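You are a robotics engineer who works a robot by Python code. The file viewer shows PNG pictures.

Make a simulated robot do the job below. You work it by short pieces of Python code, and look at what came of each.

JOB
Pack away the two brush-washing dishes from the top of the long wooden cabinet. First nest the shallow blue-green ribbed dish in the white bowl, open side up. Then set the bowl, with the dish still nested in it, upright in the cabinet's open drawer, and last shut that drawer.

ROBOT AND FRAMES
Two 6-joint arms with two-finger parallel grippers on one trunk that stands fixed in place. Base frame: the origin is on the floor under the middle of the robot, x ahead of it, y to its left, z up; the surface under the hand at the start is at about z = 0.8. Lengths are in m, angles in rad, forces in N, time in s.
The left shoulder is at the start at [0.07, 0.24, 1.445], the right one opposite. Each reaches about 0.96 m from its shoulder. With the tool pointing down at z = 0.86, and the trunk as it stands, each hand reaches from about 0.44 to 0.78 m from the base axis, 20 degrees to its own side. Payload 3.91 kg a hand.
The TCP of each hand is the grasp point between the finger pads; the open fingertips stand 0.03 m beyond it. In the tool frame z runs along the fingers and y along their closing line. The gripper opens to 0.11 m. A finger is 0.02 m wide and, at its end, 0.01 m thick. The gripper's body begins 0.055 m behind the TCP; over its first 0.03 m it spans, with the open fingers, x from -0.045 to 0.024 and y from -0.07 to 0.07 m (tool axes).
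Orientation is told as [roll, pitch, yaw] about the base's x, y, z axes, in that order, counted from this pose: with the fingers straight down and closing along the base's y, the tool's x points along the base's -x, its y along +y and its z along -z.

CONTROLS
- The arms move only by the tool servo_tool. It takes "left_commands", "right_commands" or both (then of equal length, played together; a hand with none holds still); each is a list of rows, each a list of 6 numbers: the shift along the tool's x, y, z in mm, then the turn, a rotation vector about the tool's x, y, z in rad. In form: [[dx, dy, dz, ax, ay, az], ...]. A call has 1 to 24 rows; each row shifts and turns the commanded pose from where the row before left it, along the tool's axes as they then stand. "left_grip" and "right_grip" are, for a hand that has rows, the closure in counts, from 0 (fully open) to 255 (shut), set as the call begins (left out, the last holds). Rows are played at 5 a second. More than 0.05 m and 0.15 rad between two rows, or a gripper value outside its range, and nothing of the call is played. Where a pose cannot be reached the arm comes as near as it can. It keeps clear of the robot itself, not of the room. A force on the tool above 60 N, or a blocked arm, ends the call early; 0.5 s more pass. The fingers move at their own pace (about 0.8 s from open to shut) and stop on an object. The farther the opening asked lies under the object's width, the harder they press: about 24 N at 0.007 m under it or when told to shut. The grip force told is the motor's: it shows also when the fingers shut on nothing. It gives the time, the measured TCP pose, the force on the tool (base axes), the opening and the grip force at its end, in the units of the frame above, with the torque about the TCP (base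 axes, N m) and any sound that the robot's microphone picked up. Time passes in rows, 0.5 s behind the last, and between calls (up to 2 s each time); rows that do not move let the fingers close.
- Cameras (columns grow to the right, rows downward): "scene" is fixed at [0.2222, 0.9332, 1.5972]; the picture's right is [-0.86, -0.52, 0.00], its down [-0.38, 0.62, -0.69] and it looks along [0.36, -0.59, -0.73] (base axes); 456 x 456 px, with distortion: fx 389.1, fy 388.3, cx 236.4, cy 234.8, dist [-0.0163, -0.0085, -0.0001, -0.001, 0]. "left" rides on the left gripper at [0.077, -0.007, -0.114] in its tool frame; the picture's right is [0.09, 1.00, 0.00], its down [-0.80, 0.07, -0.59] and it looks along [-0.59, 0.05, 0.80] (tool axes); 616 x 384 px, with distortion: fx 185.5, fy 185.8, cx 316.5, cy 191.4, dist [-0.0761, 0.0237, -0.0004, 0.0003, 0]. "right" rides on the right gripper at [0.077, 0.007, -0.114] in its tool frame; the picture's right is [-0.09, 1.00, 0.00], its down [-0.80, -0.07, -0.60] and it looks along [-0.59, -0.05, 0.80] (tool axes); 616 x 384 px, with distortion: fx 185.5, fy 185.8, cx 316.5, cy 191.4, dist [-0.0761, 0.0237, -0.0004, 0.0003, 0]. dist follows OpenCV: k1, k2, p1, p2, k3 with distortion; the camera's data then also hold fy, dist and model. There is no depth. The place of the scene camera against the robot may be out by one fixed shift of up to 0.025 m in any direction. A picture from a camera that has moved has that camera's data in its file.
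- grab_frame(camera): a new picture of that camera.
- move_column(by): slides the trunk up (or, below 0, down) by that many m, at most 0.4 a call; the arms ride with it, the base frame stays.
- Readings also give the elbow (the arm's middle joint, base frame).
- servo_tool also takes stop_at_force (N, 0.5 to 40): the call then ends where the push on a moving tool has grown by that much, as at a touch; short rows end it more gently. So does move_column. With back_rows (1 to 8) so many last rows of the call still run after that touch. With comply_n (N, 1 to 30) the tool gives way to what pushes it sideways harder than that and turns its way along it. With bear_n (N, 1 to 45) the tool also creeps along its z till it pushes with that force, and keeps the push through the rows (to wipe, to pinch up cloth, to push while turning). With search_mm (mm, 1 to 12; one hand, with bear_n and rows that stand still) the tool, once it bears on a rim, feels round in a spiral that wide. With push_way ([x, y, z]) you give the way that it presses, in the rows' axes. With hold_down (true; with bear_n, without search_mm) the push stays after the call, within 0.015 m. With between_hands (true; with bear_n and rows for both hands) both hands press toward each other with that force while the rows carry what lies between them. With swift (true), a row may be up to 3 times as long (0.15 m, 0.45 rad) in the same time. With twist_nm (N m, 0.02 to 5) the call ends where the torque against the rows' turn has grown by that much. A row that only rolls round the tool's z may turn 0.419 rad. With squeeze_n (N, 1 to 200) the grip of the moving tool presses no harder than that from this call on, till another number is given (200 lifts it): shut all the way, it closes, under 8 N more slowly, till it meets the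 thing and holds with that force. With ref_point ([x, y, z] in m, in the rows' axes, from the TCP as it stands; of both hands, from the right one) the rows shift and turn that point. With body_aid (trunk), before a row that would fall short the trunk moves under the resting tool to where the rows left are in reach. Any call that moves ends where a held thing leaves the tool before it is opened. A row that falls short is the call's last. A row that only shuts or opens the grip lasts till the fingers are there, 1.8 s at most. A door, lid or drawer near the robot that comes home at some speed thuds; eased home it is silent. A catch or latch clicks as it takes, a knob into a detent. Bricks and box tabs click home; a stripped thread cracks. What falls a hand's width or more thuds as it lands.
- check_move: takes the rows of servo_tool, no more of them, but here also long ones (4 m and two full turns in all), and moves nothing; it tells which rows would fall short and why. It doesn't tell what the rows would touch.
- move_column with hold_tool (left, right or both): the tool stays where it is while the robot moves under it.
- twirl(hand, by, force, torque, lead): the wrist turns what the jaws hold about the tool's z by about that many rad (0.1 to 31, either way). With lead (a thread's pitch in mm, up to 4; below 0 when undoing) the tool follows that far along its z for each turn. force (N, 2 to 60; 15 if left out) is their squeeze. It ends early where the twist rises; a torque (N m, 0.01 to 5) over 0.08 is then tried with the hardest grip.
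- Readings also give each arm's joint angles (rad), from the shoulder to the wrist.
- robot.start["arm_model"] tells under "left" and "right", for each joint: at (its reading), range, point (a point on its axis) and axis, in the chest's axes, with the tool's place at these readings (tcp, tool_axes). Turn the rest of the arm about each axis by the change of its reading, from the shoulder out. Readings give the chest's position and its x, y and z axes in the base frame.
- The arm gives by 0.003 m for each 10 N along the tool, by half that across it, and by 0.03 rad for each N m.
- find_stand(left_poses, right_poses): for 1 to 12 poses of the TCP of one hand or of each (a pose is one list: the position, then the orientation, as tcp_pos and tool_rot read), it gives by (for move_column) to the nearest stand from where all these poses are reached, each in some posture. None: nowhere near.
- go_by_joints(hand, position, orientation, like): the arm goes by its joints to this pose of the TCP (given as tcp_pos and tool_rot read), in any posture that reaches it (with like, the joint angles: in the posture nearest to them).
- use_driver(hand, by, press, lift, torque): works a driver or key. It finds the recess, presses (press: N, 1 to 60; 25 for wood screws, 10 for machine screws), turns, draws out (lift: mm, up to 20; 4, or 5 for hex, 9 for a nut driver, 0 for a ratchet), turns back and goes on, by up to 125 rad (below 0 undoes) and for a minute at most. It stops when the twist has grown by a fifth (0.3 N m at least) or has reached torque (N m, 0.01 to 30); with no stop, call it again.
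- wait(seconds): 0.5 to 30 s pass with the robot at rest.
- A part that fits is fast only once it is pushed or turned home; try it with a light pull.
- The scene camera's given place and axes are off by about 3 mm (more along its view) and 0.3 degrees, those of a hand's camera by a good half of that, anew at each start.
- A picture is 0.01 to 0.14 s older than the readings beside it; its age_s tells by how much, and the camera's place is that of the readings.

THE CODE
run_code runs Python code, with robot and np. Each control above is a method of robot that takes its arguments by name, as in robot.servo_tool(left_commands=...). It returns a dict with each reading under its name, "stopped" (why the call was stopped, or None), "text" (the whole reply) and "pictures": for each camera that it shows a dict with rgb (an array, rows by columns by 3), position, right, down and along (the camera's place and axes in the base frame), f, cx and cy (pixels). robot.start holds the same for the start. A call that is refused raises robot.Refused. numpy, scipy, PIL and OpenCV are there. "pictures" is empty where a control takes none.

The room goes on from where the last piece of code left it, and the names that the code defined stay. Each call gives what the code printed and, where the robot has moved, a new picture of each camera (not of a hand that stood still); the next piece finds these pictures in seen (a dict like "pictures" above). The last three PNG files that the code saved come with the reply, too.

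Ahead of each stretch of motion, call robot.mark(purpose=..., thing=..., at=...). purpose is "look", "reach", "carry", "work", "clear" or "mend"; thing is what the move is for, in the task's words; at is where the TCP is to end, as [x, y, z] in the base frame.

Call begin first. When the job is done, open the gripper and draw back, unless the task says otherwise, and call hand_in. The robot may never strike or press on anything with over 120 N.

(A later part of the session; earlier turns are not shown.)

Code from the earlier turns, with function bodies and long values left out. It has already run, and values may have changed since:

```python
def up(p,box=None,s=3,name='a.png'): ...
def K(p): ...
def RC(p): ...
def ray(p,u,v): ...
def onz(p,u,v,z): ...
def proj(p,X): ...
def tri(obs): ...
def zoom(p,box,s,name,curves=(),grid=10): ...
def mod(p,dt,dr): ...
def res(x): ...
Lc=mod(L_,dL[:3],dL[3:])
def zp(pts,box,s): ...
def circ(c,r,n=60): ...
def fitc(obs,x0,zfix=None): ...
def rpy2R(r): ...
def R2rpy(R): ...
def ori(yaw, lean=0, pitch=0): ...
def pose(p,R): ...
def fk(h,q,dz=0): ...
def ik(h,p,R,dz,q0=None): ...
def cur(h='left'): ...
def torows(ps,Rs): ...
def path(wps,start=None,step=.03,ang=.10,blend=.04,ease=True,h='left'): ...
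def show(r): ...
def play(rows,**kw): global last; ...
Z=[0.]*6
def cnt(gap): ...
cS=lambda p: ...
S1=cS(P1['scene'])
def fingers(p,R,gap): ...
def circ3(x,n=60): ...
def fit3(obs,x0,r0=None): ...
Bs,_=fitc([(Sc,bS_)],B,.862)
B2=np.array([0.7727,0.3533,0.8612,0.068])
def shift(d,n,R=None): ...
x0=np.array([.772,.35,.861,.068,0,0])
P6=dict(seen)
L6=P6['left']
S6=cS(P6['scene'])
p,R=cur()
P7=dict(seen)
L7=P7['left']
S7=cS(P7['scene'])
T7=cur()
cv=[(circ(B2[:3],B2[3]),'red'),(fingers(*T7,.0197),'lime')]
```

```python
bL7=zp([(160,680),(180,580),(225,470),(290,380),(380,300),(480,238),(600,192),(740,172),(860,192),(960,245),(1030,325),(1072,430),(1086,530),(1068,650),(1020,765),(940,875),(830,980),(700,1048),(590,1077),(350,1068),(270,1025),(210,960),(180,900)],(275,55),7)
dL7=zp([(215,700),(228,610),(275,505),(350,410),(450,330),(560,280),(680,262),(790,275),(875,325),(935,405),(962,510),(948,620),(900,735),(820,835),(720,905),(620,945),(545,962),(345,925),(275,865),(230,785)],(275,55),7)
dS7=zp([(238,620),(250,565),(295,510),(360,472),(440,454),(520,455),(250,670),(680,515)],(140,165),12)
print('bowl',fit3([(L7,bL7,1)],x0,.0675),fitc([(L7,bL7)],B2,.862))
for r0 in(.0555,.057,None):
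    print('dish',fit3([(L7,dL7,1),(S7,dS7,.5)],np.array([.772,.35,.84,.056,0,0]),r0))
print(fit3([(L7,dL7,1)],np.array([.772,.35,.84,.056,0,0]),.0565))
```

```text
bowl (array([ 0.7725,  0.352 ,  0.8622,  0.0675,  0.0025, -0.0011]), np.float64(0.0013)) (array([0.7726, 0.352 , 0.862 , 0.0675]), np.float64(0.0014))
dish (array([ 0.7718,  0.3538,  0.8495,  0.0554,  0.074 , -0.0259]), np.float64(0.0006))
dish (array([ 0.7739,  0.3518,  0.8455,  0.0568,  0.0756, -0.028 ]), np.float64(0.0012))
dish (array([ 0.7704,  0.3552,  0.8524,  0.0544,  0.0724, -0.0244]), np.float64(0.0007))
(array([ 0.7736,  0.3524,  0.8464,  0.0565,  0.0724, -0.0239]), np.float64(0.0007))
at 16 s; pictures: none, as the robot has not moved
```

```python
Rb=ori(-90,14);gb=np.array([.7065,.352,.876])
robot.mark(purpose='reach',thing='white bowl',at=[float(v) for v in gb])
rows,ps,Rs=path([([.7035,.352,.896],ori(-90,13.3)),(gb,Rb)],step=.008,blend=.003)
r=play(rows)
if r['stopped'] is None and np.linalg.norm(r['left_force'])<3 and np.linalg.norm(cur()[0]-gb)<.0035:
    r=play([Z],left_grip=255)
```

```text
{'stopped': None, 'time_s': 17.7, 'left_tcp_pos': [0.7062, 0.3505, 0.8748], 'left_tool_rot': [0.244, 0.003, -1.575], 'left_force': [-0.2, -0.5, 0.5], 'left_wrist_torque': [0.01, 0.02, -0.02], 'left_finger_gap': 0.0197, 'left_grip_force': 0.1, 'left_joint angles': [0.56, 0.171, 0.0, 0.918, 0.168, -1.241, -1.684], 'left_elbow': [0.303, 0.3114, 1.1154], "left joints allow a turn about the tool's z of": [1.222, -4.538], 'chest position': [0.0056, 0.0008, 1.4438]}
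["left joints allow a turn about the tool's z of: [1.222, -4.538]"]
{'stopped': None, 'time_s': 18.7, 'left_tcp_pos': [0.7059, 0.3513, 0.8765], 'left_tool_rot': [0.252, -0.002, -1.571], 'left_force': [1.4, 0.9, 3.2], 'left_mean force': [0.33, 0.0, 1.12], 'left_wrist_torque': [-0.1, -0.27, 0.09], 'left_finger_gap': 0.0037, 'left_grip_force': 24.0, 'left_joint angles': [0.557, 0.175, 0.0, 0.925, 0.176, -1.237, -1.682], 'left_elbow': [0.3021, 0.3128, 1.1133], "left joints allow a turn about the tool's z of": [1.222, -4.538], 'chest position': [0.0053, 0.0008, 1.4438]}
["left joints allow a turn about the tool's z of: [1.222, -4.538]"]
at 19 s; pictures: scene, left
```

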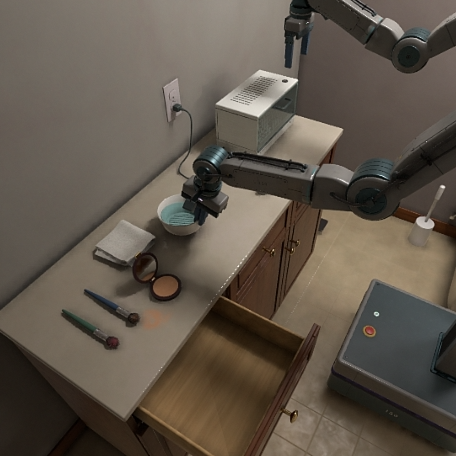

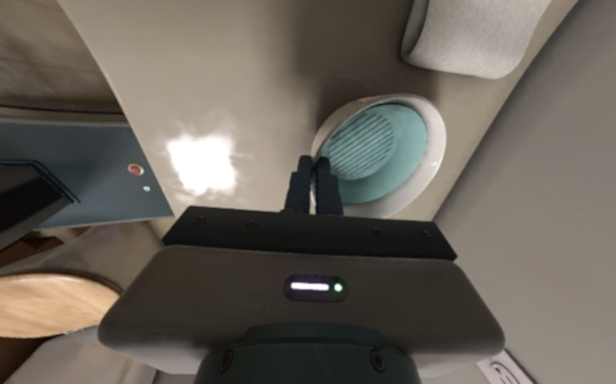

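```python
P8=dict(seen);T8=cur()
robot.mark(purpose='carry',thing='white bowl with the dish nested in it',at=[.445,.56,.73])
w=np.array([.697,.352,.915]);Rl=ori(-90,17)
rows,ps,Rs=path([([.7055,.352,.895],ori(-90,16)),(w,Rl)],start=(gb,Rb),step=.012,blend=.01)
r=play(rows);cmd=(w,Rl)
```

```text
{'stopped': None, 'time_s': 20.3, 'left_tcp_pos': [0.6965, 0.3521, 0.9139], 'left_tool_rot': [0.291, 0.004, -1.57], 'left_force': [-0.2, -0.8, -3.1], 'left_wrist_torque': [0.01, 0.2, 0.0], 'left_finger_gap': 0.0036, 'left_grip_force': 23.9, 'left_joint angles': [0.494, 0.19, 0.0, 1.122, 0.188, -1.33, -1.656], 'left_elbow': [0.2759, 0.3143, 1.1003], "left joints allow a turn about the tool's z of": [1.222, -4.538], 'chest position': [0.006, 0.0012, 1.4438]}
["left joints allow a turn about the tool's z of: [1.222, -4.538]"]
at 20 s; pictures: scene, left
```

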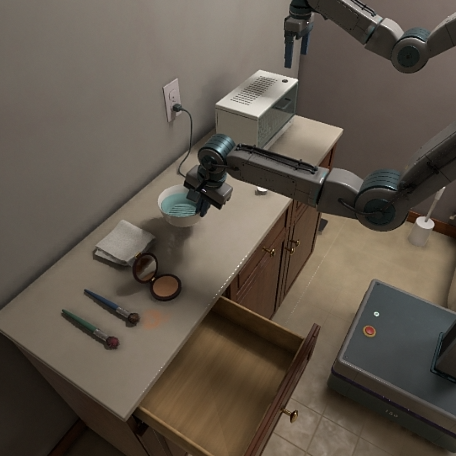

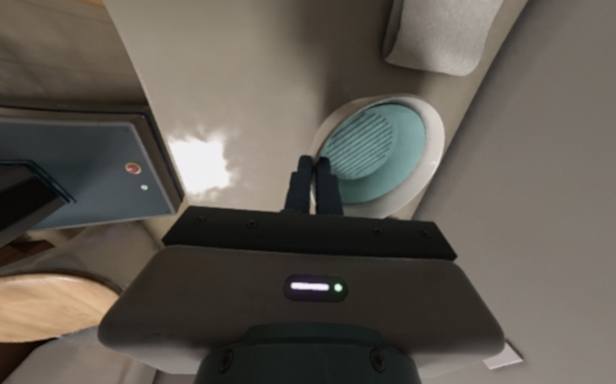

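```python
P9=dict(seen);L9=P9['left'];T9=cur()
zoom(P8['left'],(290,80,460,230),6,'a.png');zoom(L9,(290,80,460,230),6,'b.png')
Ro=ori(0,16)
over=np.array([.448,.555,.895])
rows,ps,Rs=path([([.66,.36,.94],ori(-82,16.5)),([.50,.45,.94],ori(-28,16.5)),([.45,.54,.925],ori(-4,16.5)),(over,Ro)],start=cmd,step=.022,ang=.085,blend=.04)
print(len(rows),robot.check_move(left_commands=rows[:24])['text'])
for p,R in zip(ps,Rs): print(p.round(3),(p+R@[0,.062,.031]).round(3))
```

```text
22 every row is in reach
[0.697 0.352 0.915] [0.765 0.352 0.903]
[0.691 0.353 0.919] [0.759 0.355 0.907]
[0.679 0.356 0.927] [0.748 0.36  0.915]
[0.663 0.362 0.933] [0.731 0.371 0.921]
[0.648 0.368 0.938] [0.715 0.382 0.926]
[0.633 0.375 0.94 ] [0.698 0.395 0.928]
[0.619 0.383 0.94 ] [0.682 0.408 0.928]
[0.605 0.391 0.94 ] [0.666 0.422 0.928]
[0.591 0.399 0.94 ] [0.649 0.434 0.928]
[0.577 0.407 0.94 ] [0.632 0.447 0.928]
[0.562 0.415 0.94 ] [0.614 0.46  0.928]
[0.548 0.423 0.94 ] [0.596 0.472 0.928]
[0.534 0.431 0.94 ] [0.578 0.483 0.928]
[0.52  0.439 0.94 ] [0.559 0.495 0.928]
[0.507 0.45  0.939] [0.541 0.509 0.927]
[0.495 0.463 0.937] [0.524 0.525 0.925]
[0.484 0.479 0.935] [0.508 0.543 0.923]
[0.474 0.496 0.932] [0.493 0.562 0.92 ]
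[0.465 0.514 0.929] [0.478 0.581 0.917]
[0.457 0.53  0.921] [0.464 0.597 0.909]
[0.45  0.545 0.913] [0.453 0.613 0.901]
[0.448 0.552 0.901] [0.449 0.62  0.889]
[0.448 0.555 0.895] [0.448 0.623 0.882]
at 20 s; pictures: scene, a.png, b.png
```

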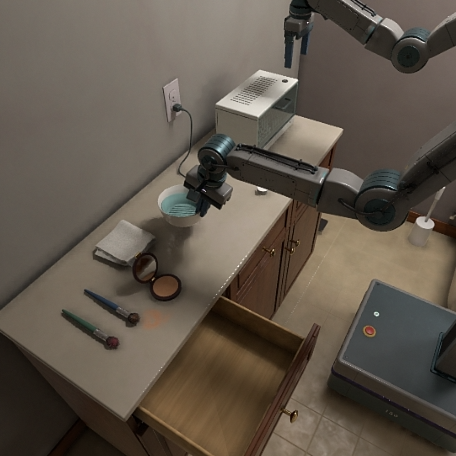

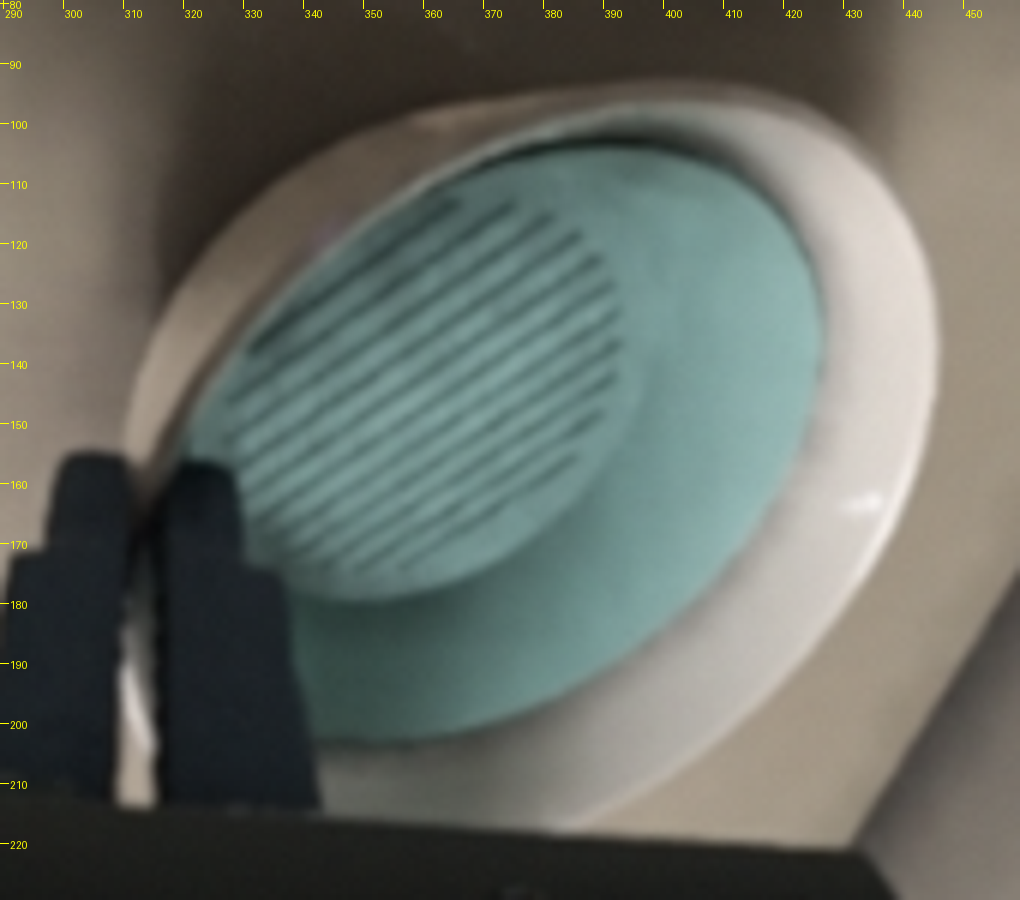

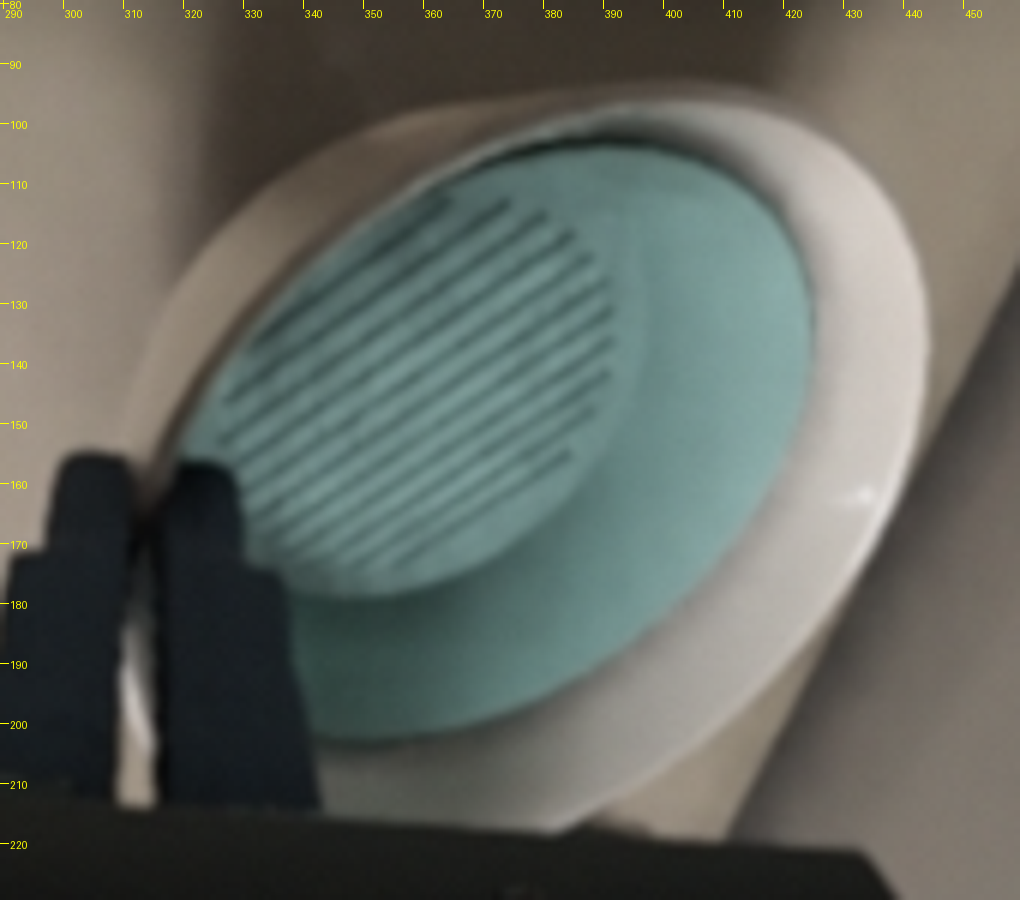

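```python
Ro=ori(0,16.5);over=np.array([.448,.555,.86])
rows,ps,Rs=path([([.66,.36,.94],ori(-82,17)),([.50,.45,.94],ori(-28,17)),([.45,.54,.92],ori(-4,16.5)),(over,Ro)],start=cmd,step=.022,ang=.085,blend=.04)
print(len(rows))
robot.mark(purpose='carry',thing='white bowl with the dish nested in it',at=[.448,.555,.73])
r=play(rows);cmd=(over,Ro)
```

```text
23
{'stopped': None, 'time_s': 26.1, 'left_tcp_pos': [0.4482, 0.5559, 0.8631], 'left_tool_rot': [0.291, 0.001, 0.0], 'left_force': [0.9, 0.0, -2.9], 'left_wrist_torque': [-0.18, 0.02, -0.04], 'left_finger_gap': 0.0036, 'left_grip_force': 24.2, 'left_joint angles': [-0.003, 0.579, 0.0, 1.449, 0.29, -1.447, -0.033], 'left_elbow': [0.0863, 0.4663, 1.101], "left joints allow a turn about the tool's z of": [2.967, -2.967], 'chest position': [0.0044, 0.0017, 1.4451]}
["left joints allow a turn about the tool's z of: [2.967, -2.967]"]
at 26 s; pictures: scene, left
```

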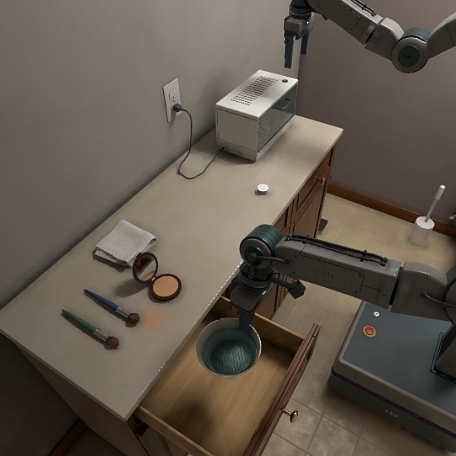

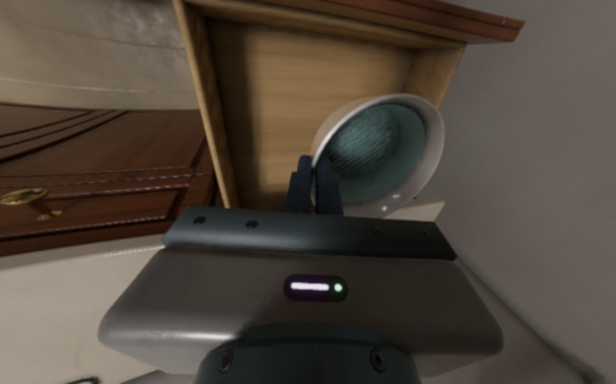

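```python
P10=dict(seen);L10=P10['left'];S10=cS(P10['scene']);T10=cur()
def bright(p,g=.6):
    q=dict(p);q['rgb']=255*(np.asarray(p['rgb'])/255.)**g;return q
zoom(bright(L10),(160,0,540,230),3.3,'a.png',grid=20)
zoom(bright(S10),(170,210,340,400),6,'b.png')
```

```text
at 26 s; pictures: a.png, b.png
```

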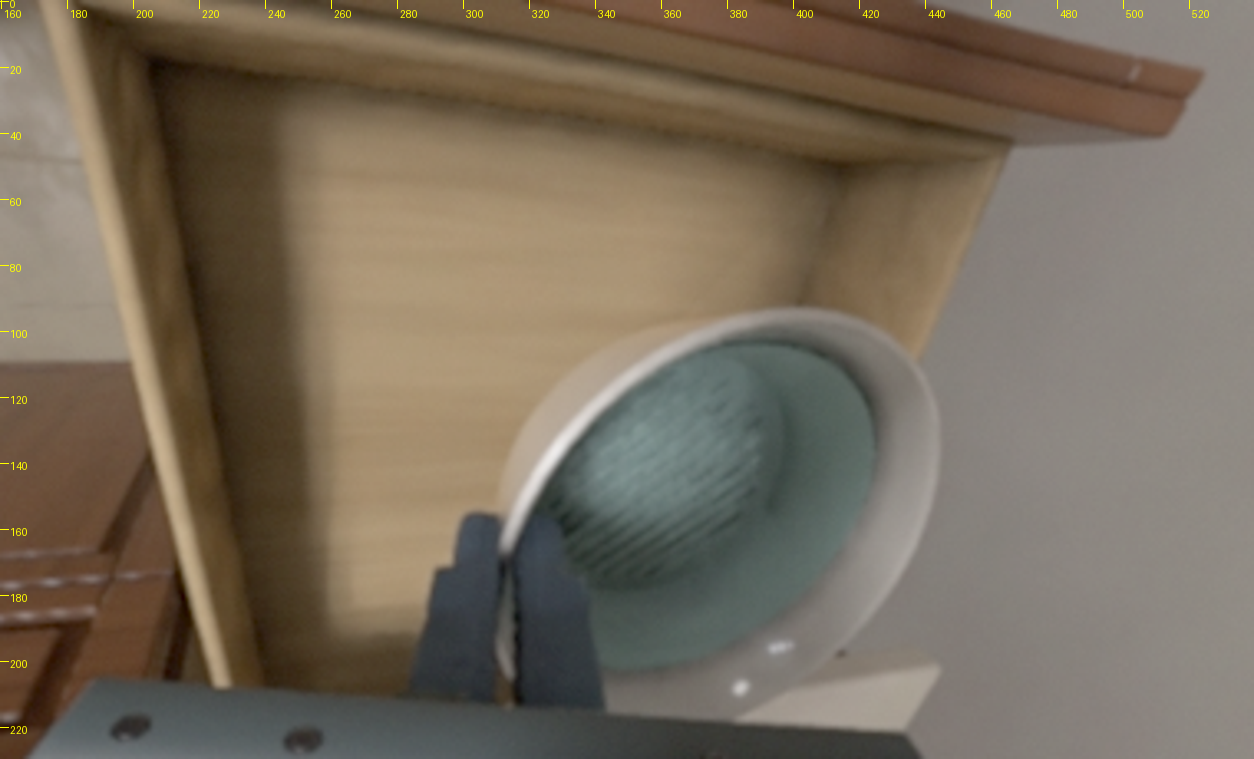

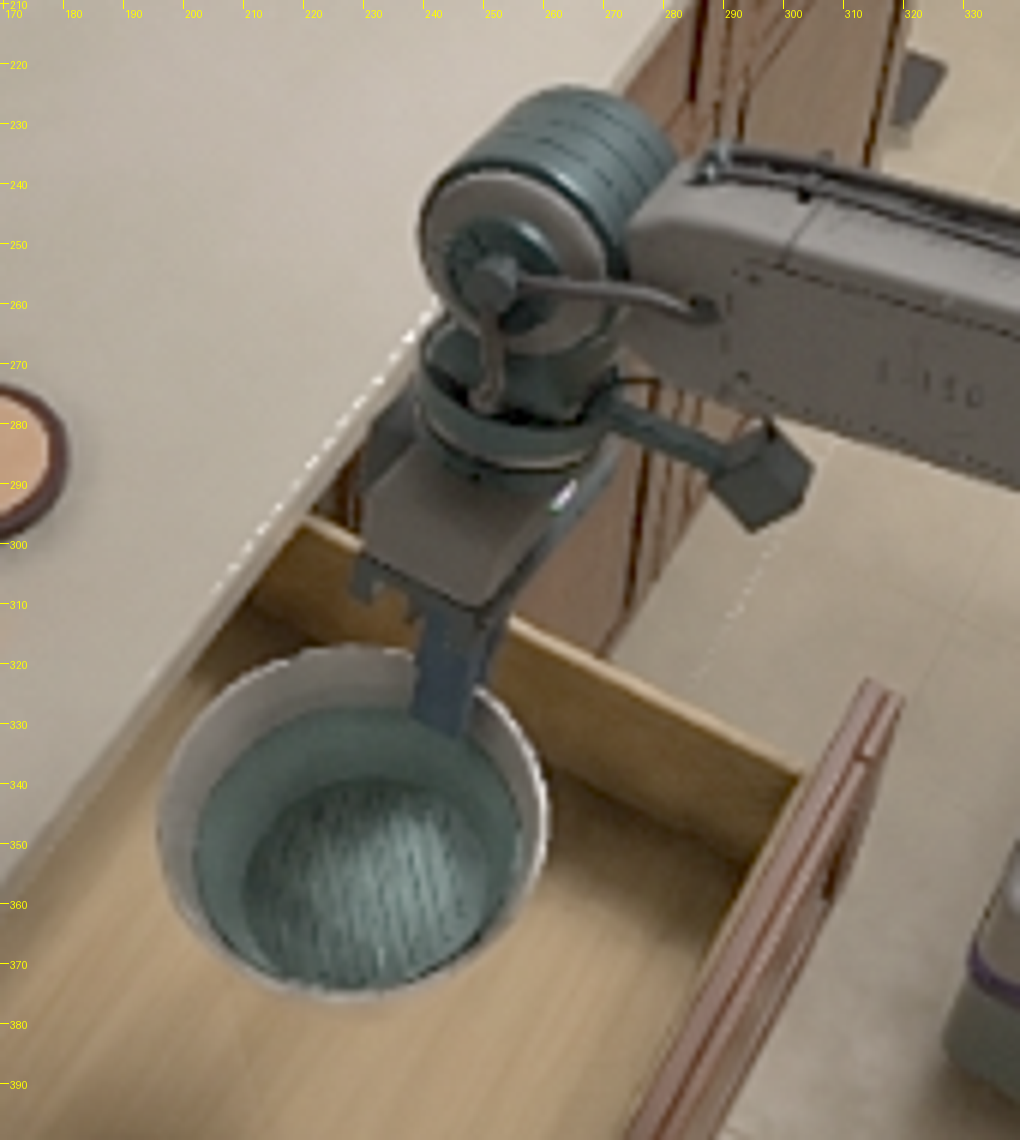

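```python
a=zp([(152,62),(262,680),(845,165),(1010,147),(1203,72),(1168,135)],(160,0),3.3)
print('floor r edge',[[onz(L10,u,v,z).round(3) for u,v in a[:3]] for z in(.645,.655,.665)])
print('side top',onz(L10,*a[3],.742).round(3),'front',onz(L10,*a[4],.78).round(3),onz(L10,*a[5],.78).round(3))
bS10=zp([(157,820),(175,745),(225,685),(300,650),(370,642),(510,710),(542,765),(550,825),(530,900),(480,960),(410,995),(340,1003),(260,985),(200,935),(168,880)],(170,210),6)
bL10=zp([(500,545),(540,465),(610,385),(700,325),(790,306),(870,322),(920,372),(940,445),(925,530),(885,605),(820,672),(745,717)],(160,0),3.3)
print(fit3([(L10,bL10,1),(S10,bS10,.7)],np.array([.448,.62,.85,.0675,0,0])))
```

```text
floor r edge [[array([0.34 , 0.468, 0.645]), array([0.642, 0.463, 0.645]), array([0.341, 0.79 , 0.645])], [array([0.341, 0.469, 0.655]), array([0.634, 0.465, 0.655]), array([0.342, 0.781, 0.655])], [array([0.342, 0.47 , 0.665]), array([0.625, 0.466, 0.665]), array([0.343, 0.773, 0.665])]]
side top [0.336 0.783 0.742] front [0.318 0.805 0.78 ] [0.332 0.807 0.78 ]
(array([ 0.451 ,  0.6165,  0.8544,  0.0668, -0.0039,  0.0137]), np.float64(0.0019))
at 26 s; pictures: none, as the robot has not moved
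```

```python
robot.mark(purpose='carry',thing='white bowl with the dish nested in it',at=[.448,.575,.728])
w=np.array([.448,.575,.742])
rows,ps,Rs=path([([.448,.573,.80],Ro),(w,Ro)],start=cmd,step=.022,blend=.02)
r=play(rows);cmd=(w,Ro)
if r['stopped'] is None and r['left_force'][2]<-1.5:
    r=play(shift([0,0,-.024],8),stop_at_force=3)
```

```text
{'stopped': None, 'time_s': 28.1, 'left_tcp_pos': [0.4472, 0.5743, 0.7427], 'left_tool_rot': [0.291, 0.001, -0.001], 'left_force': [0.4, -0.6, -3.0], 'left_wrist_torque': [-0.21, 0.02, -0.02], 'left_finger_gap': 0.0039, 'left_grip_force': 23.8, 'left_joint angles': [0.117, 0.464, 0.0, 0.993, 0.188, -1.112, -0.136], 'left_elbow': [0.1317, 0.4242, 1.0847], "left joints allow a turn about the tool's z of": [2.793, -3.142], 'chest position': [0.0044, 0.0015, 1.4451]}
["left joints allow a turn about the tool's z of: [2.793, -3.142]"]
{'stopped': None, 'time_s': 30.1, 'left_tcp_pos': [0.4487, 0.5755, 0.7193], 'left_tool_rot': [0.291, 0.001, -0.001], 'left_force': [0.0, -0.6, -3.0], 'left_wrist_torque': [-0.22, 0.01, 0.02], 'left_finger_gap': 0.0039, 'left_grip_force': 24.6, 'left_joint angles': [0.161, 0.44, 0.0, 0.874, 0.166, -1.033, -0.154], 'left_elbow': [0.1494, 0.4126, 1.0832], "left joints allow a turn about the tool's z of": [2.793, -3.142], 'chest position': [0.0047, 0.0015, 1.4451]}
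["left joints allow a turn about the tool's z of: [2.793, -3.142]"]
at 30 s; pictures: scene, left
```

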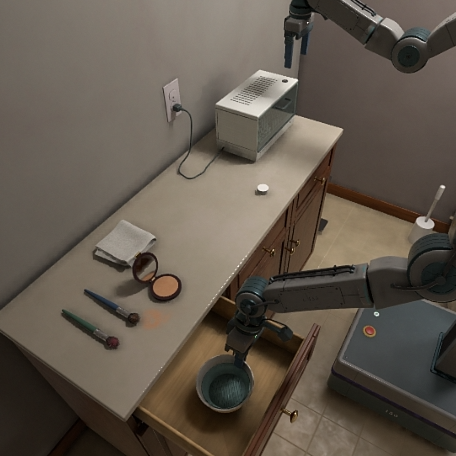

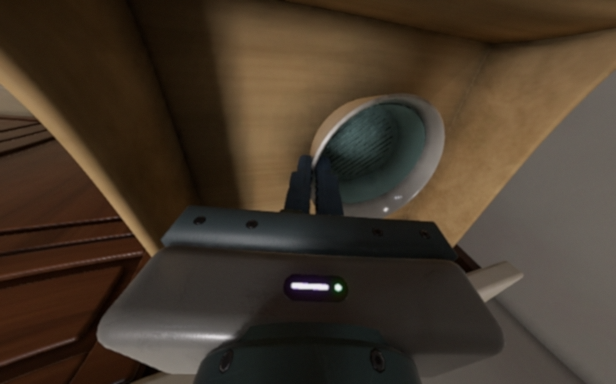

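```python
P11=dict(seen);L11=P11['left'];S11=cS(P11['scene'])
zoom(bright(L11),(0,0,616,300),2.2,'a.png',grid=20)
print(tri([(L10,*a[2]),(L11,491,46)]))
for z in(.63,.635,.64,.645): print(z,onz(L11,142,15,z).round(3),onz(L11,200,200,z).round(3),onz(L11,491,46,z).round(3),onz(L10,*a[0],z).round(3),onz(L10,*a[2],z).round(3))
```

```text
(array([0.3405, 0.7961, 0.6372]), [np.float64(0.0001), np.float64(0.0001)])
0.63 [0.357 0.466 0.63 ] [0.521 0.461 0.63 ] [0.339 0.806 0.63 ] [0.339 0.465 0.63 ] [0.34  0.802 0.63 ]
0.635 [0.358 0.468 0.635] [0.518 0.463 0.635] [0.34  0.799 0.635] [0.339 0.466 0.635] [0.34  0.798 0.635]
0.64 [0.358 0.47  0.64 ] [0.514 0.465 0.64 ] [0.341 0.792 0.64 ] [0.34  0.467 0.64 ] [0.341 0.794 0.64 ]
0.645 [0.359 0.471 0.645] [0.51  0.466 0.645] [0.342 0.785 0.645] [0.34  0.468 0.645] [0.341 0.79  0.645]
at 30 s; pictures: a.png
```

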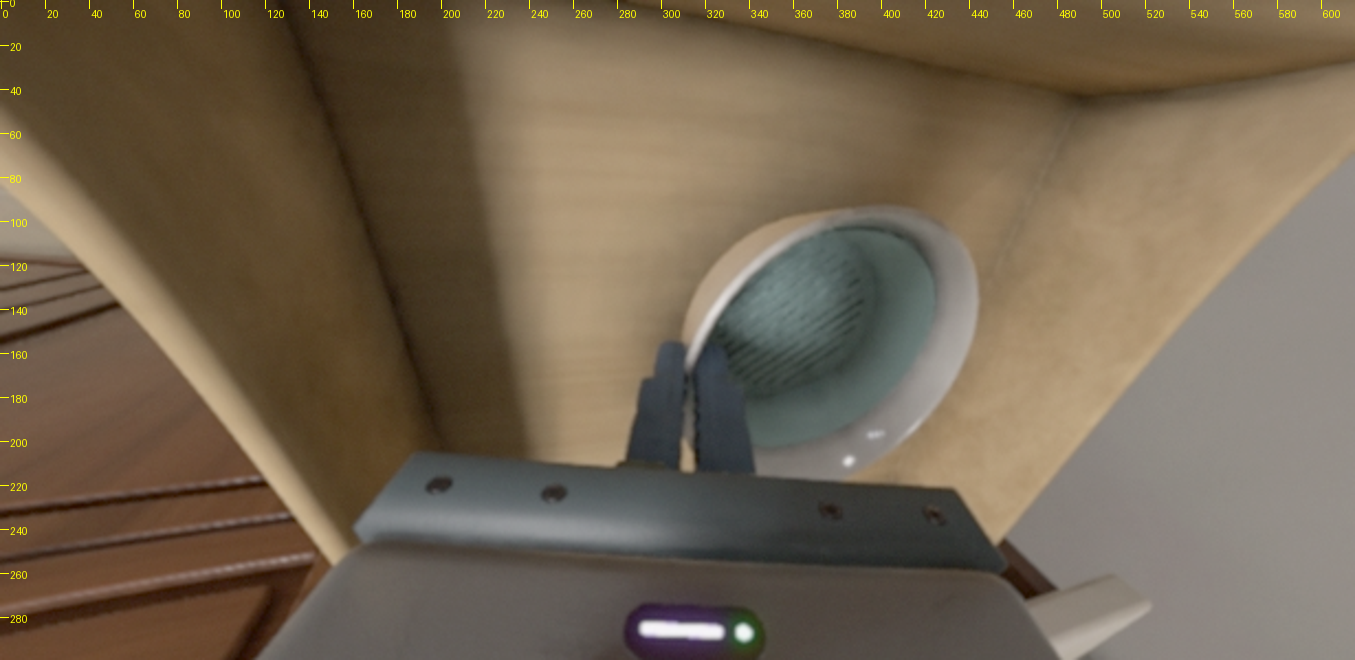

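```python
robot.mark(purpose='carry',thing='white bowl with the dish nested in it',at=[.449,.578,.711])
r=play(shift([0,.003,-.006],2)+shift([0,0,-.014],5),stop_at_force=3)
```

```text
{'stopped': "stopped in row 3 (left hand): the force on the tool changed by as much as was asked; the commanded pose now lies on the row's line, as far along as the tool got", 'time_s': 31.2, 'left_tcp_pos': [0.4483, 0.5754, 0.7186], 'left_tool_rot': [0.291, 0.001, 0.0], 'left_force': [0.7, -0.1, -2.3], 'left_wrist_torque': [-0.19, -0.02, 0.0], 'left_finger_gap': 0.0039, 'left_grip_force': 23.8, 'left_joint angles': [0.162, 0.44, 0.0, 0.873, 0.164, -1.03, -0.154], 'left_elbow': [0.154, 0.4144, 1.0804], "left joints allow a turn about the tool's z of": [2.793, -3.142], 'chest position': [0.0047, 0.0019, 1.445]}
["left joints allow a turn about the tool's z of: [2.793, -3.142]", "stopped in row 3 (left hand): the force on the tool changed by as much as was asked; the commanded pose now lies on the row's line, as far along as the tool got"]
at 31 s; pictures: scene
```

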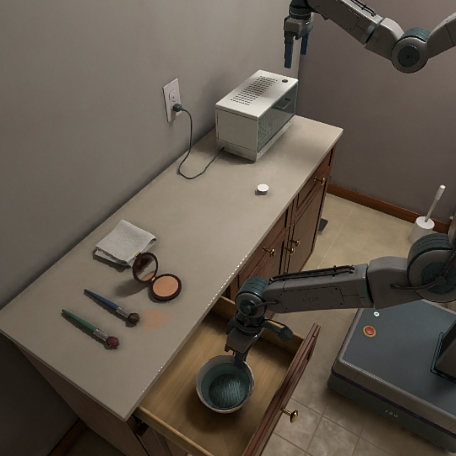

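```python
r=robot.wait(seconds=.5);last=r;show(r)
g_=robot.grab_frame(camera='left')['pictures']['left'];s_=robot.grab_frame(camera='scene')['pictures']['scene']
zoom(bright(g_),(0,0,616,384),2,'a.png',grid=20)
zoom(bright(s_),(185,265,325,425),7,'b.png')
```

```text
{'stopped': None, 'time_s': 31.7, 'left_tcp_pos': [0.4481, 0.5753, 0.7186], 'left_tool_rot': [0.291, 0.001, 0.0], 'left_force': [-0.2, 0.0, -1.6], 'left_mean force': [-0.07, 0.29, -2.39], 'left_wrist_torque': [-0.19, -0.04, -0.03], 'left_finger_gap': 0.0039, 'left_grip_force': 23.7, 'left_joint angles': [0.162, 0.44, 0.0, 0.871, 0.166, -1.03, -0.154], 'left_elbow': [0.154, 0.4144, 1.0804], 'chest position': [0.0046, 0.0015, 1.4451]}
at 32 s; pictures: scene, a.png, b.png
```

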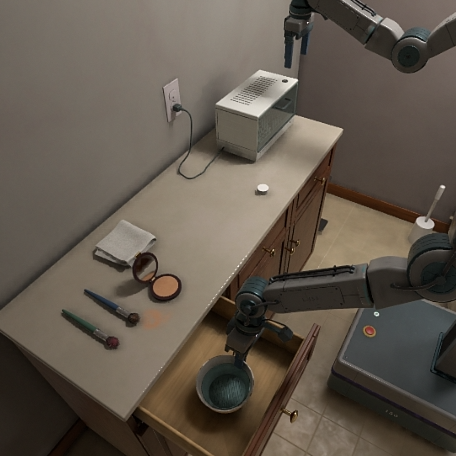

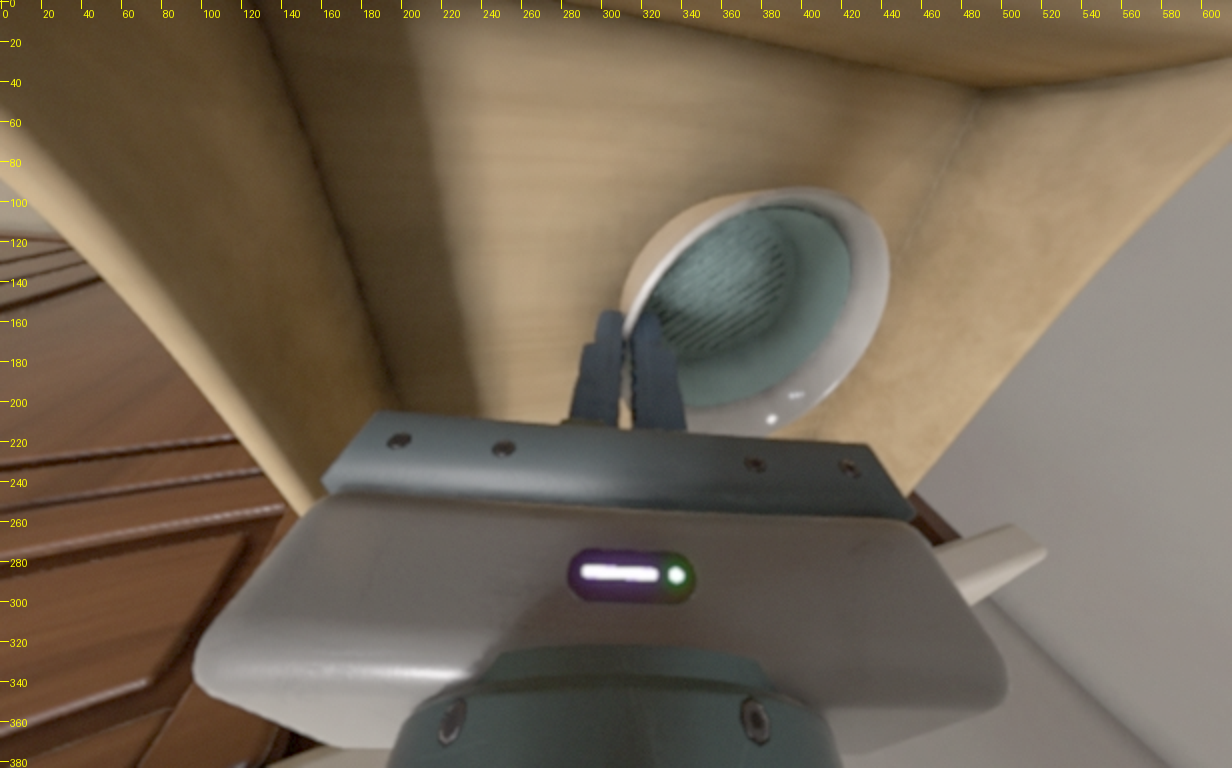

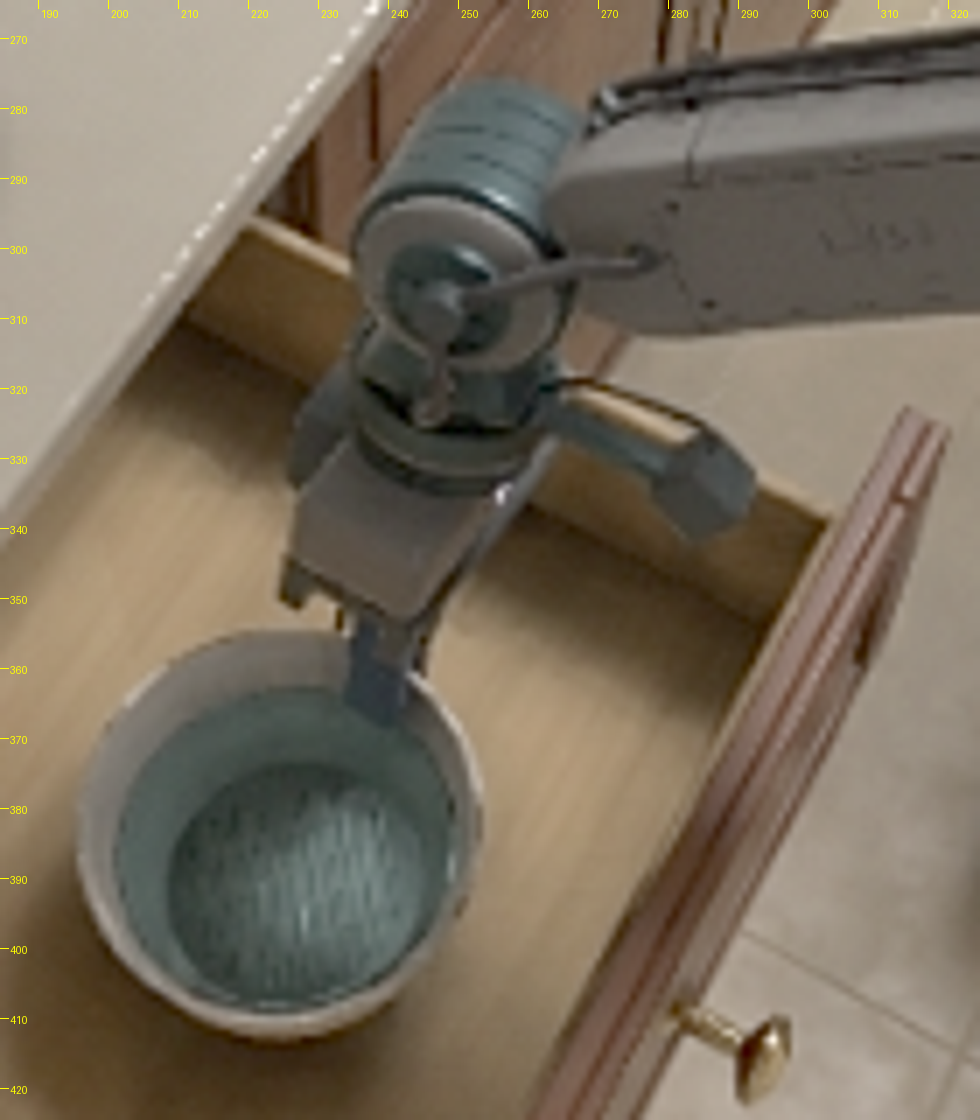

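```python
r=play(shift([0,0,-.0015],1)+[Z,Z,Z])
```

```text
{'stopped': None, 'time_s': 32.5, 'left_tcp_pos': [0.4482, 0.5753, 0.7185], 'left_tool_rot': [0.293, -0.001, 0.0], 'left_force': [-1.1, -0.6, -0.7], 'left_mean force': [0.17, -0.29, -0.97], 'left_wrist_torque': [-0.14, -0.04, 0.03], 'left_finger_gap': 0.0039, 'left_grip_force': 24.6, 'left_joint angles': [0.164, 0.438, 0.0, 0.867, 0.164, -1.028, -0.154], 'left_elbow': [0.154, 0.4144, 1.0804], "left joints allow a turn about the tool's z of": [2.793, -3.142], 'chest position': [0.0045, 0.0019, 1.4439]}
["left joints allow a turn about the tool's z of: [2.793, -3.142]"]
at 33 s; pictures: scene
```

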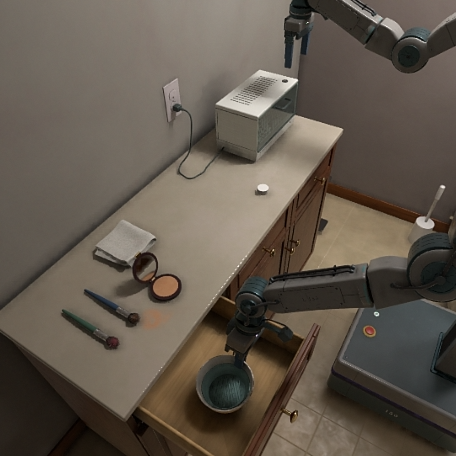

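```python
zoom(bright(S1),(215,215,305,325),10,'a.png')
zoom(bright(L10),(0,150,240,290),5,'b.png')
zoom(bright(S1),(255,310,335,440),8,'c.png')
```

```text
at 33 s; pictures: a.png, b.png, c.png
```

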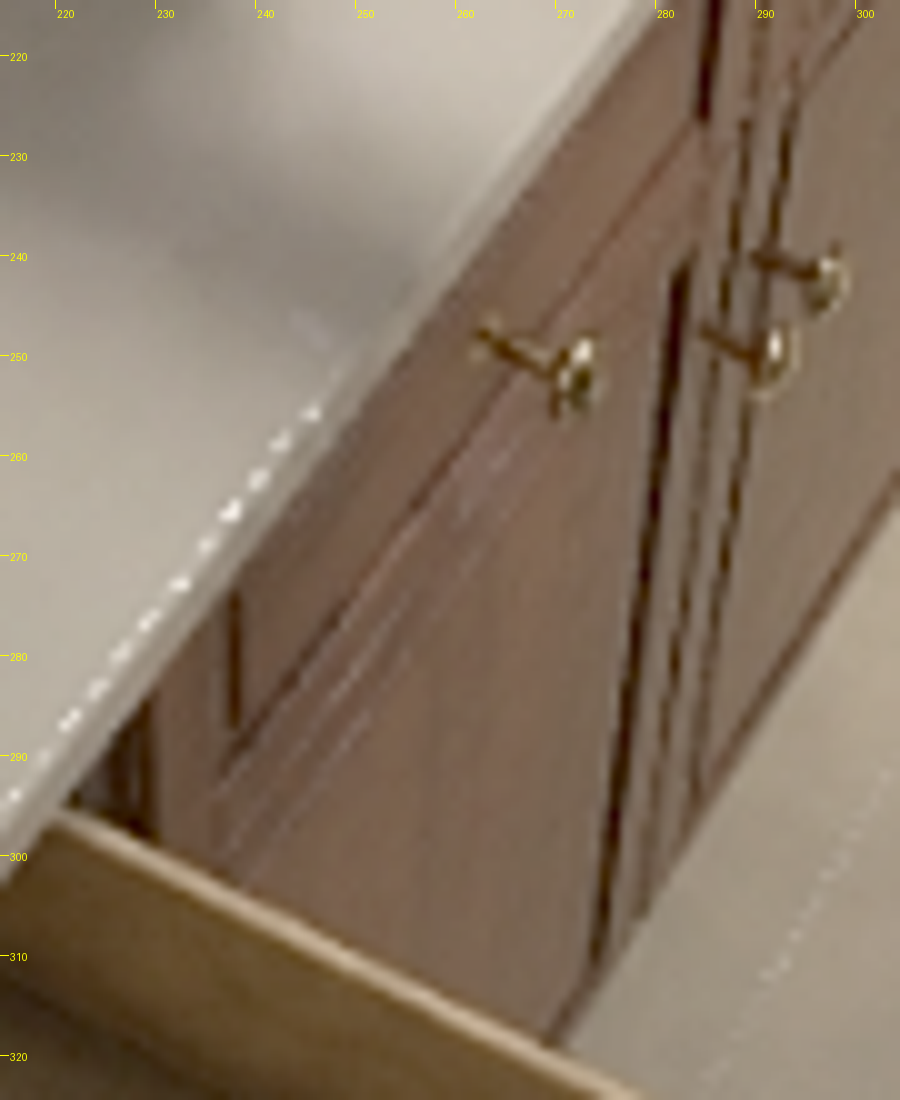

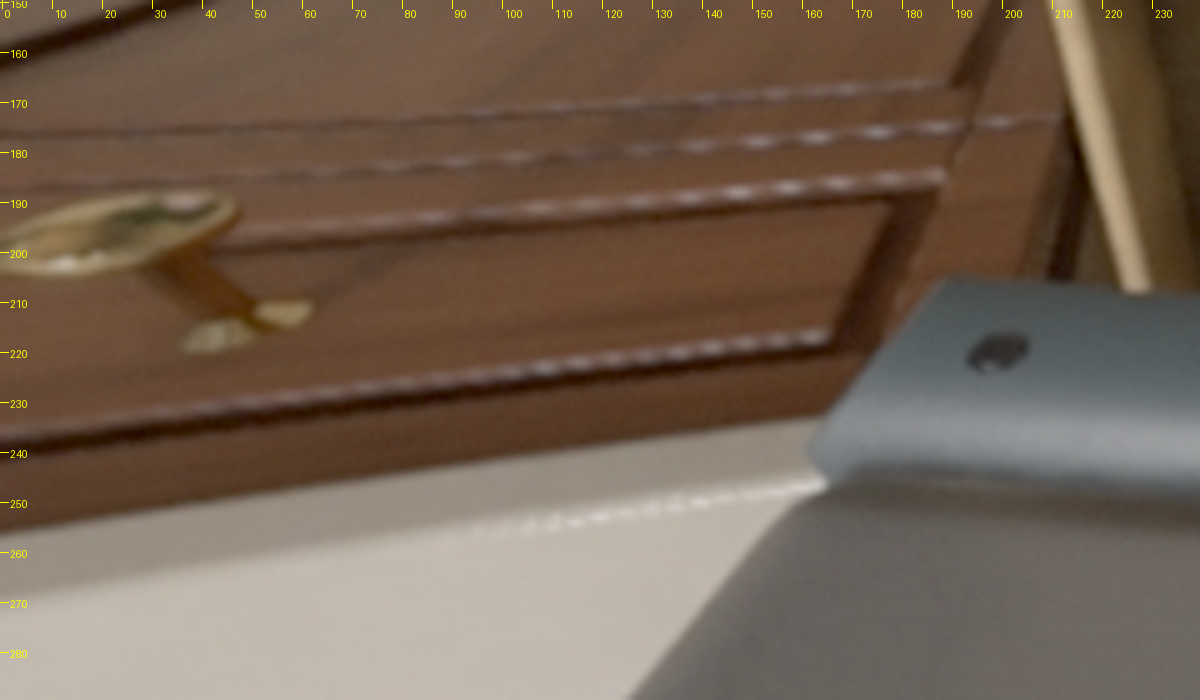

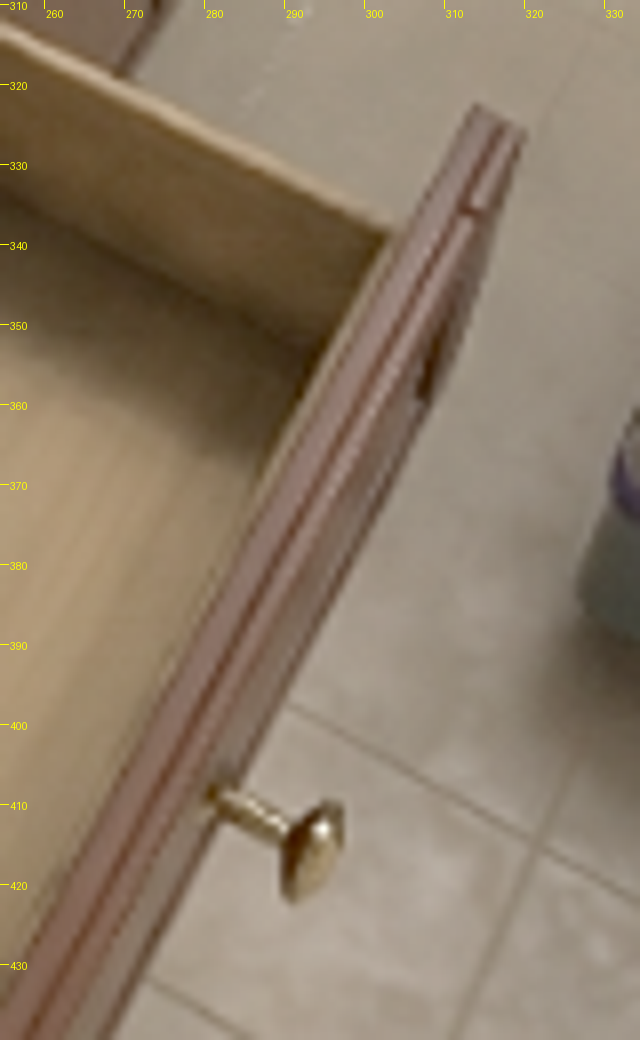

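```python
print('nb knob',tri([(S1,272,251.5),(L10,22,196),(Lc,217,147.3)]),'base',tri([(S1,263,248),(L10,49,215),(Lc,220,157)]))
def onx(p,u,v,x):
    o,d=ray(p,u,v); return o+d*(x-o[0])/d[0]
def ony(p,u,v,y):
    o,d=ray(p,u,v); return o+d*(y-o[1])/d[1]
print('own base',ony(S1,280.7,408.5,.623))
print('counter edge top',onz(L10,140,250,.801),'bottom',onx(L10,140,236,.56))
print('rail',onx(L10,140,222.5,.58),onx(L10,140,188.5,.58))
for pit in(-35,-45,-55):
  for yaw,lean in((0,0),(0,16),(20,0)):
    for dz in(0,-.05):
        q=last['left_joint angles'];R=ori(yaw,lean,pit);o=[]
        for tip in([.29,.575,.80],[.29,.575,.73],[.45,.575,.73],[.595,.575,.73]):
            q,e,mg=ik('left',np.array(tip)-.03*R[:,2],R,dz,q);o.append((q[[0,3,4,5]].round(2).tolist(),round(float(e),3)))
        print(pit,yaw,lean,dz,o)
```

```text
nb knob (array([0.5441, 0.2202, 0.6953]), [np.float64(0.0022), np.float64(0.001), np.float64(0.0013)]) base (array([0.5728, 0.2263, 0.701 ]), [np.float64(0.002), np.float64(0.0013), np.float64(0.0011)])
own base [0.31420153 0.623      0.70649025]
counter edge top [0.56097216 0.37152722 0.801     ] bottom [0.56       0.36388756 0.77953634]
rail [0.58      0.3374855 0.7319065] [0.58       0.30270734 0.64066261]
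-35 0 0 0 [([-0.73, 1.54, 0.98, -0.21], 0.0), ([-0.55, 1.29, 1.4, -0.26], 0.0), ([-0.15, 1.08, 1.1, -0.48], 0.0), ([0.32, 0.6, 1.07, -0.54], 0.0)]
-35 0 0 -0.05 [([-0.88, 1.69, 0.41, -0.17], 0.0), ([-0.68, 1.47, 1.11, -0.23], 0.0), ([-0.23, 1.28, 0.99, -0.53], 0.0), ([0.21, 0.89, 0.91, -0.65], 0.0)]
-35 0 16 0 [([-0.7, 1.64, -0.08, -0.45], 0.0), ([-0.56, 1.4, -0.06, -0.31], 0.0), ([-0.17, 1.19, 0.22, -0.45], 0.0), ([0.26, 0.76, 0.27, -0.43], 0.0)]
-35 0 16 -0.05 [([-0.82, 1.79, -0.13, -0.53], 0.0), ([-0.66, 1.58, -0.07, -0.41], 0.0), ([-0.24, 1.38, 0.22, -0.57], 0.0), ([0.17, 1.01, 0.25, -0.6], 0.0)]
-35 20 0 0 [([-0.71, 1.63, 0.14, -0.39], 0.0), ([-0.56, 1.39, 0.3, -0.29], 0.0), ([-0.16, 1.17, 0.47, -0.47], 0.0), ([0.27, 0.74, 0.5, -0.48], 0.0)]
-35 20 0 -0.05 [([-0.84, 1.78, 0.02, -0.45], 0.0), ([-0.67, 1.56, 0.18, -0.37], 0.0), ([-0.24, 1.36, 0.44, -0.58], 0.0), ([0.19, 0.99, 0.44, -0.63], 0.0)]
-45 0 0 0 [([-0.74, 1.48, 2.62, -0.07], 0.0), ([-0.56, 1.21, 2.47, -0.22], 0.0), ([-0.17, 1.03, 1.61, -0.32], 0.0), ([0.28, 0.57, 1.53, -0.42], 0.0)]
-45 0 0 -0.05 [([-0.88, 1.63, 1.66, 0.08], 0.0), ([-0.68, 1.41, 2.49, -0.11], 0.0), ([-0.27, 1.24, 1.31, -0.32], 0.0), ([0.16, 0.88, 1.2, -0.46], 0.0)]
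-45 0 16 0 [([-0.72, 1.58, -0.63, -0.29], 0.0), ([-0.57, 1.32, -0.99, -0.15], 0.0), ([-0.2, 1.14, 0.05, -0.21], 0.0), ([0.21, 0.74, 0.36, -0.2], 0.0)]
-45 0 16 -0.05 [([-0.84, 1.74, -0.59, -0.41], 0.0), ([-0.68, 1.51, -0.68, -0.25], 0.0), ([-0.29, 1.34, 0.05, -0.34], 0.0), ([0.12, 1.0, 0.25, -0.37], 0.0)]
-45 20 0 0 [([-0.73, 1.58, -0.47, -0.27], 0.0), ([-0.57, 1.33, -0.65, -0.12], 0.0), ([-0.2, 1.15, 0.28, -0.24], 0.0), ([0.22, 0.74, 0.52, -0.25], 0.0)]
-45 20 0 -0.05 [([-0.85, 1.74, -0.49, -0.38], 0.0), ([-0.68, 1.52, -0.48, -0.23], 0.0), ([-0.28, 1.34, 0.21, -0.36], 0.0), ([0.13, 1.0, 0.37, -0.41], 0.0)]
-55 0 0 0 [([-0.71, 1.38, 0.26, 0.27], 0.0), ([-0.53, 1.09, -0.12, 0.41], 0.0), ([-0.17, 0.93, -0.73, 0.34], 0.0), ([0.31, 0.43, -0.94, 0.46], 0.0)]
-55 0 0 -0.05 [([-0.85, 1.55, 0.83, 0.26], 0.0), ([-0.66, 1.31, 0.11, 0.31], 0.0), ([-0.28, 1.16, -0.94, 0.24], 0.0), ([0.14, 0.82, -1.35, 0.36], 0.0)]
-55 0 16 0 [([-0.71, 1.49, 1.62, 0.28], 0.0), ([-0.55, 1.21, 0.91, 0.27], 0.0), ([-0.2, 1.05, 1.11, 0.08], 0.0), ([0.21, 0.64, 2.86, -0.07], 0.0)]
-55 0 16 -0.05 [([-0.83, 1.66, -1.22, -0.37], 0.0), ([-0.67, 1.42, -1.71, -0.26], 0.0), ([-0.3, 1.27, -0.67, -0.14], 0.0), ([0.09, 0.95, 0.17, -0.12], 0.0)]
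-55 20 0 0 [([-0.71, 1.51, 1.77, 0.27], 0.0), ([-0.55, 1.23, 1.04, 0.23], 0.0), ([-0.21, 1.07, 1.73, 0.06], 0.0), ([0.21, 0.67, 2.34, -0.03], 0.0)]
-55 20 0 -0.05 [([-0.83, 1.68, -1.1, -0.38], 0.0), ([-0.67, 1.44, -1.54, -0.25], 0.0), ([-0.3, 1.29, -0.45, -0.17], 0.0), ([0.09, 0.96, 0.17, -0.17], 0.0)]
at 33 s; pictures: none, as the robot has not moved
```

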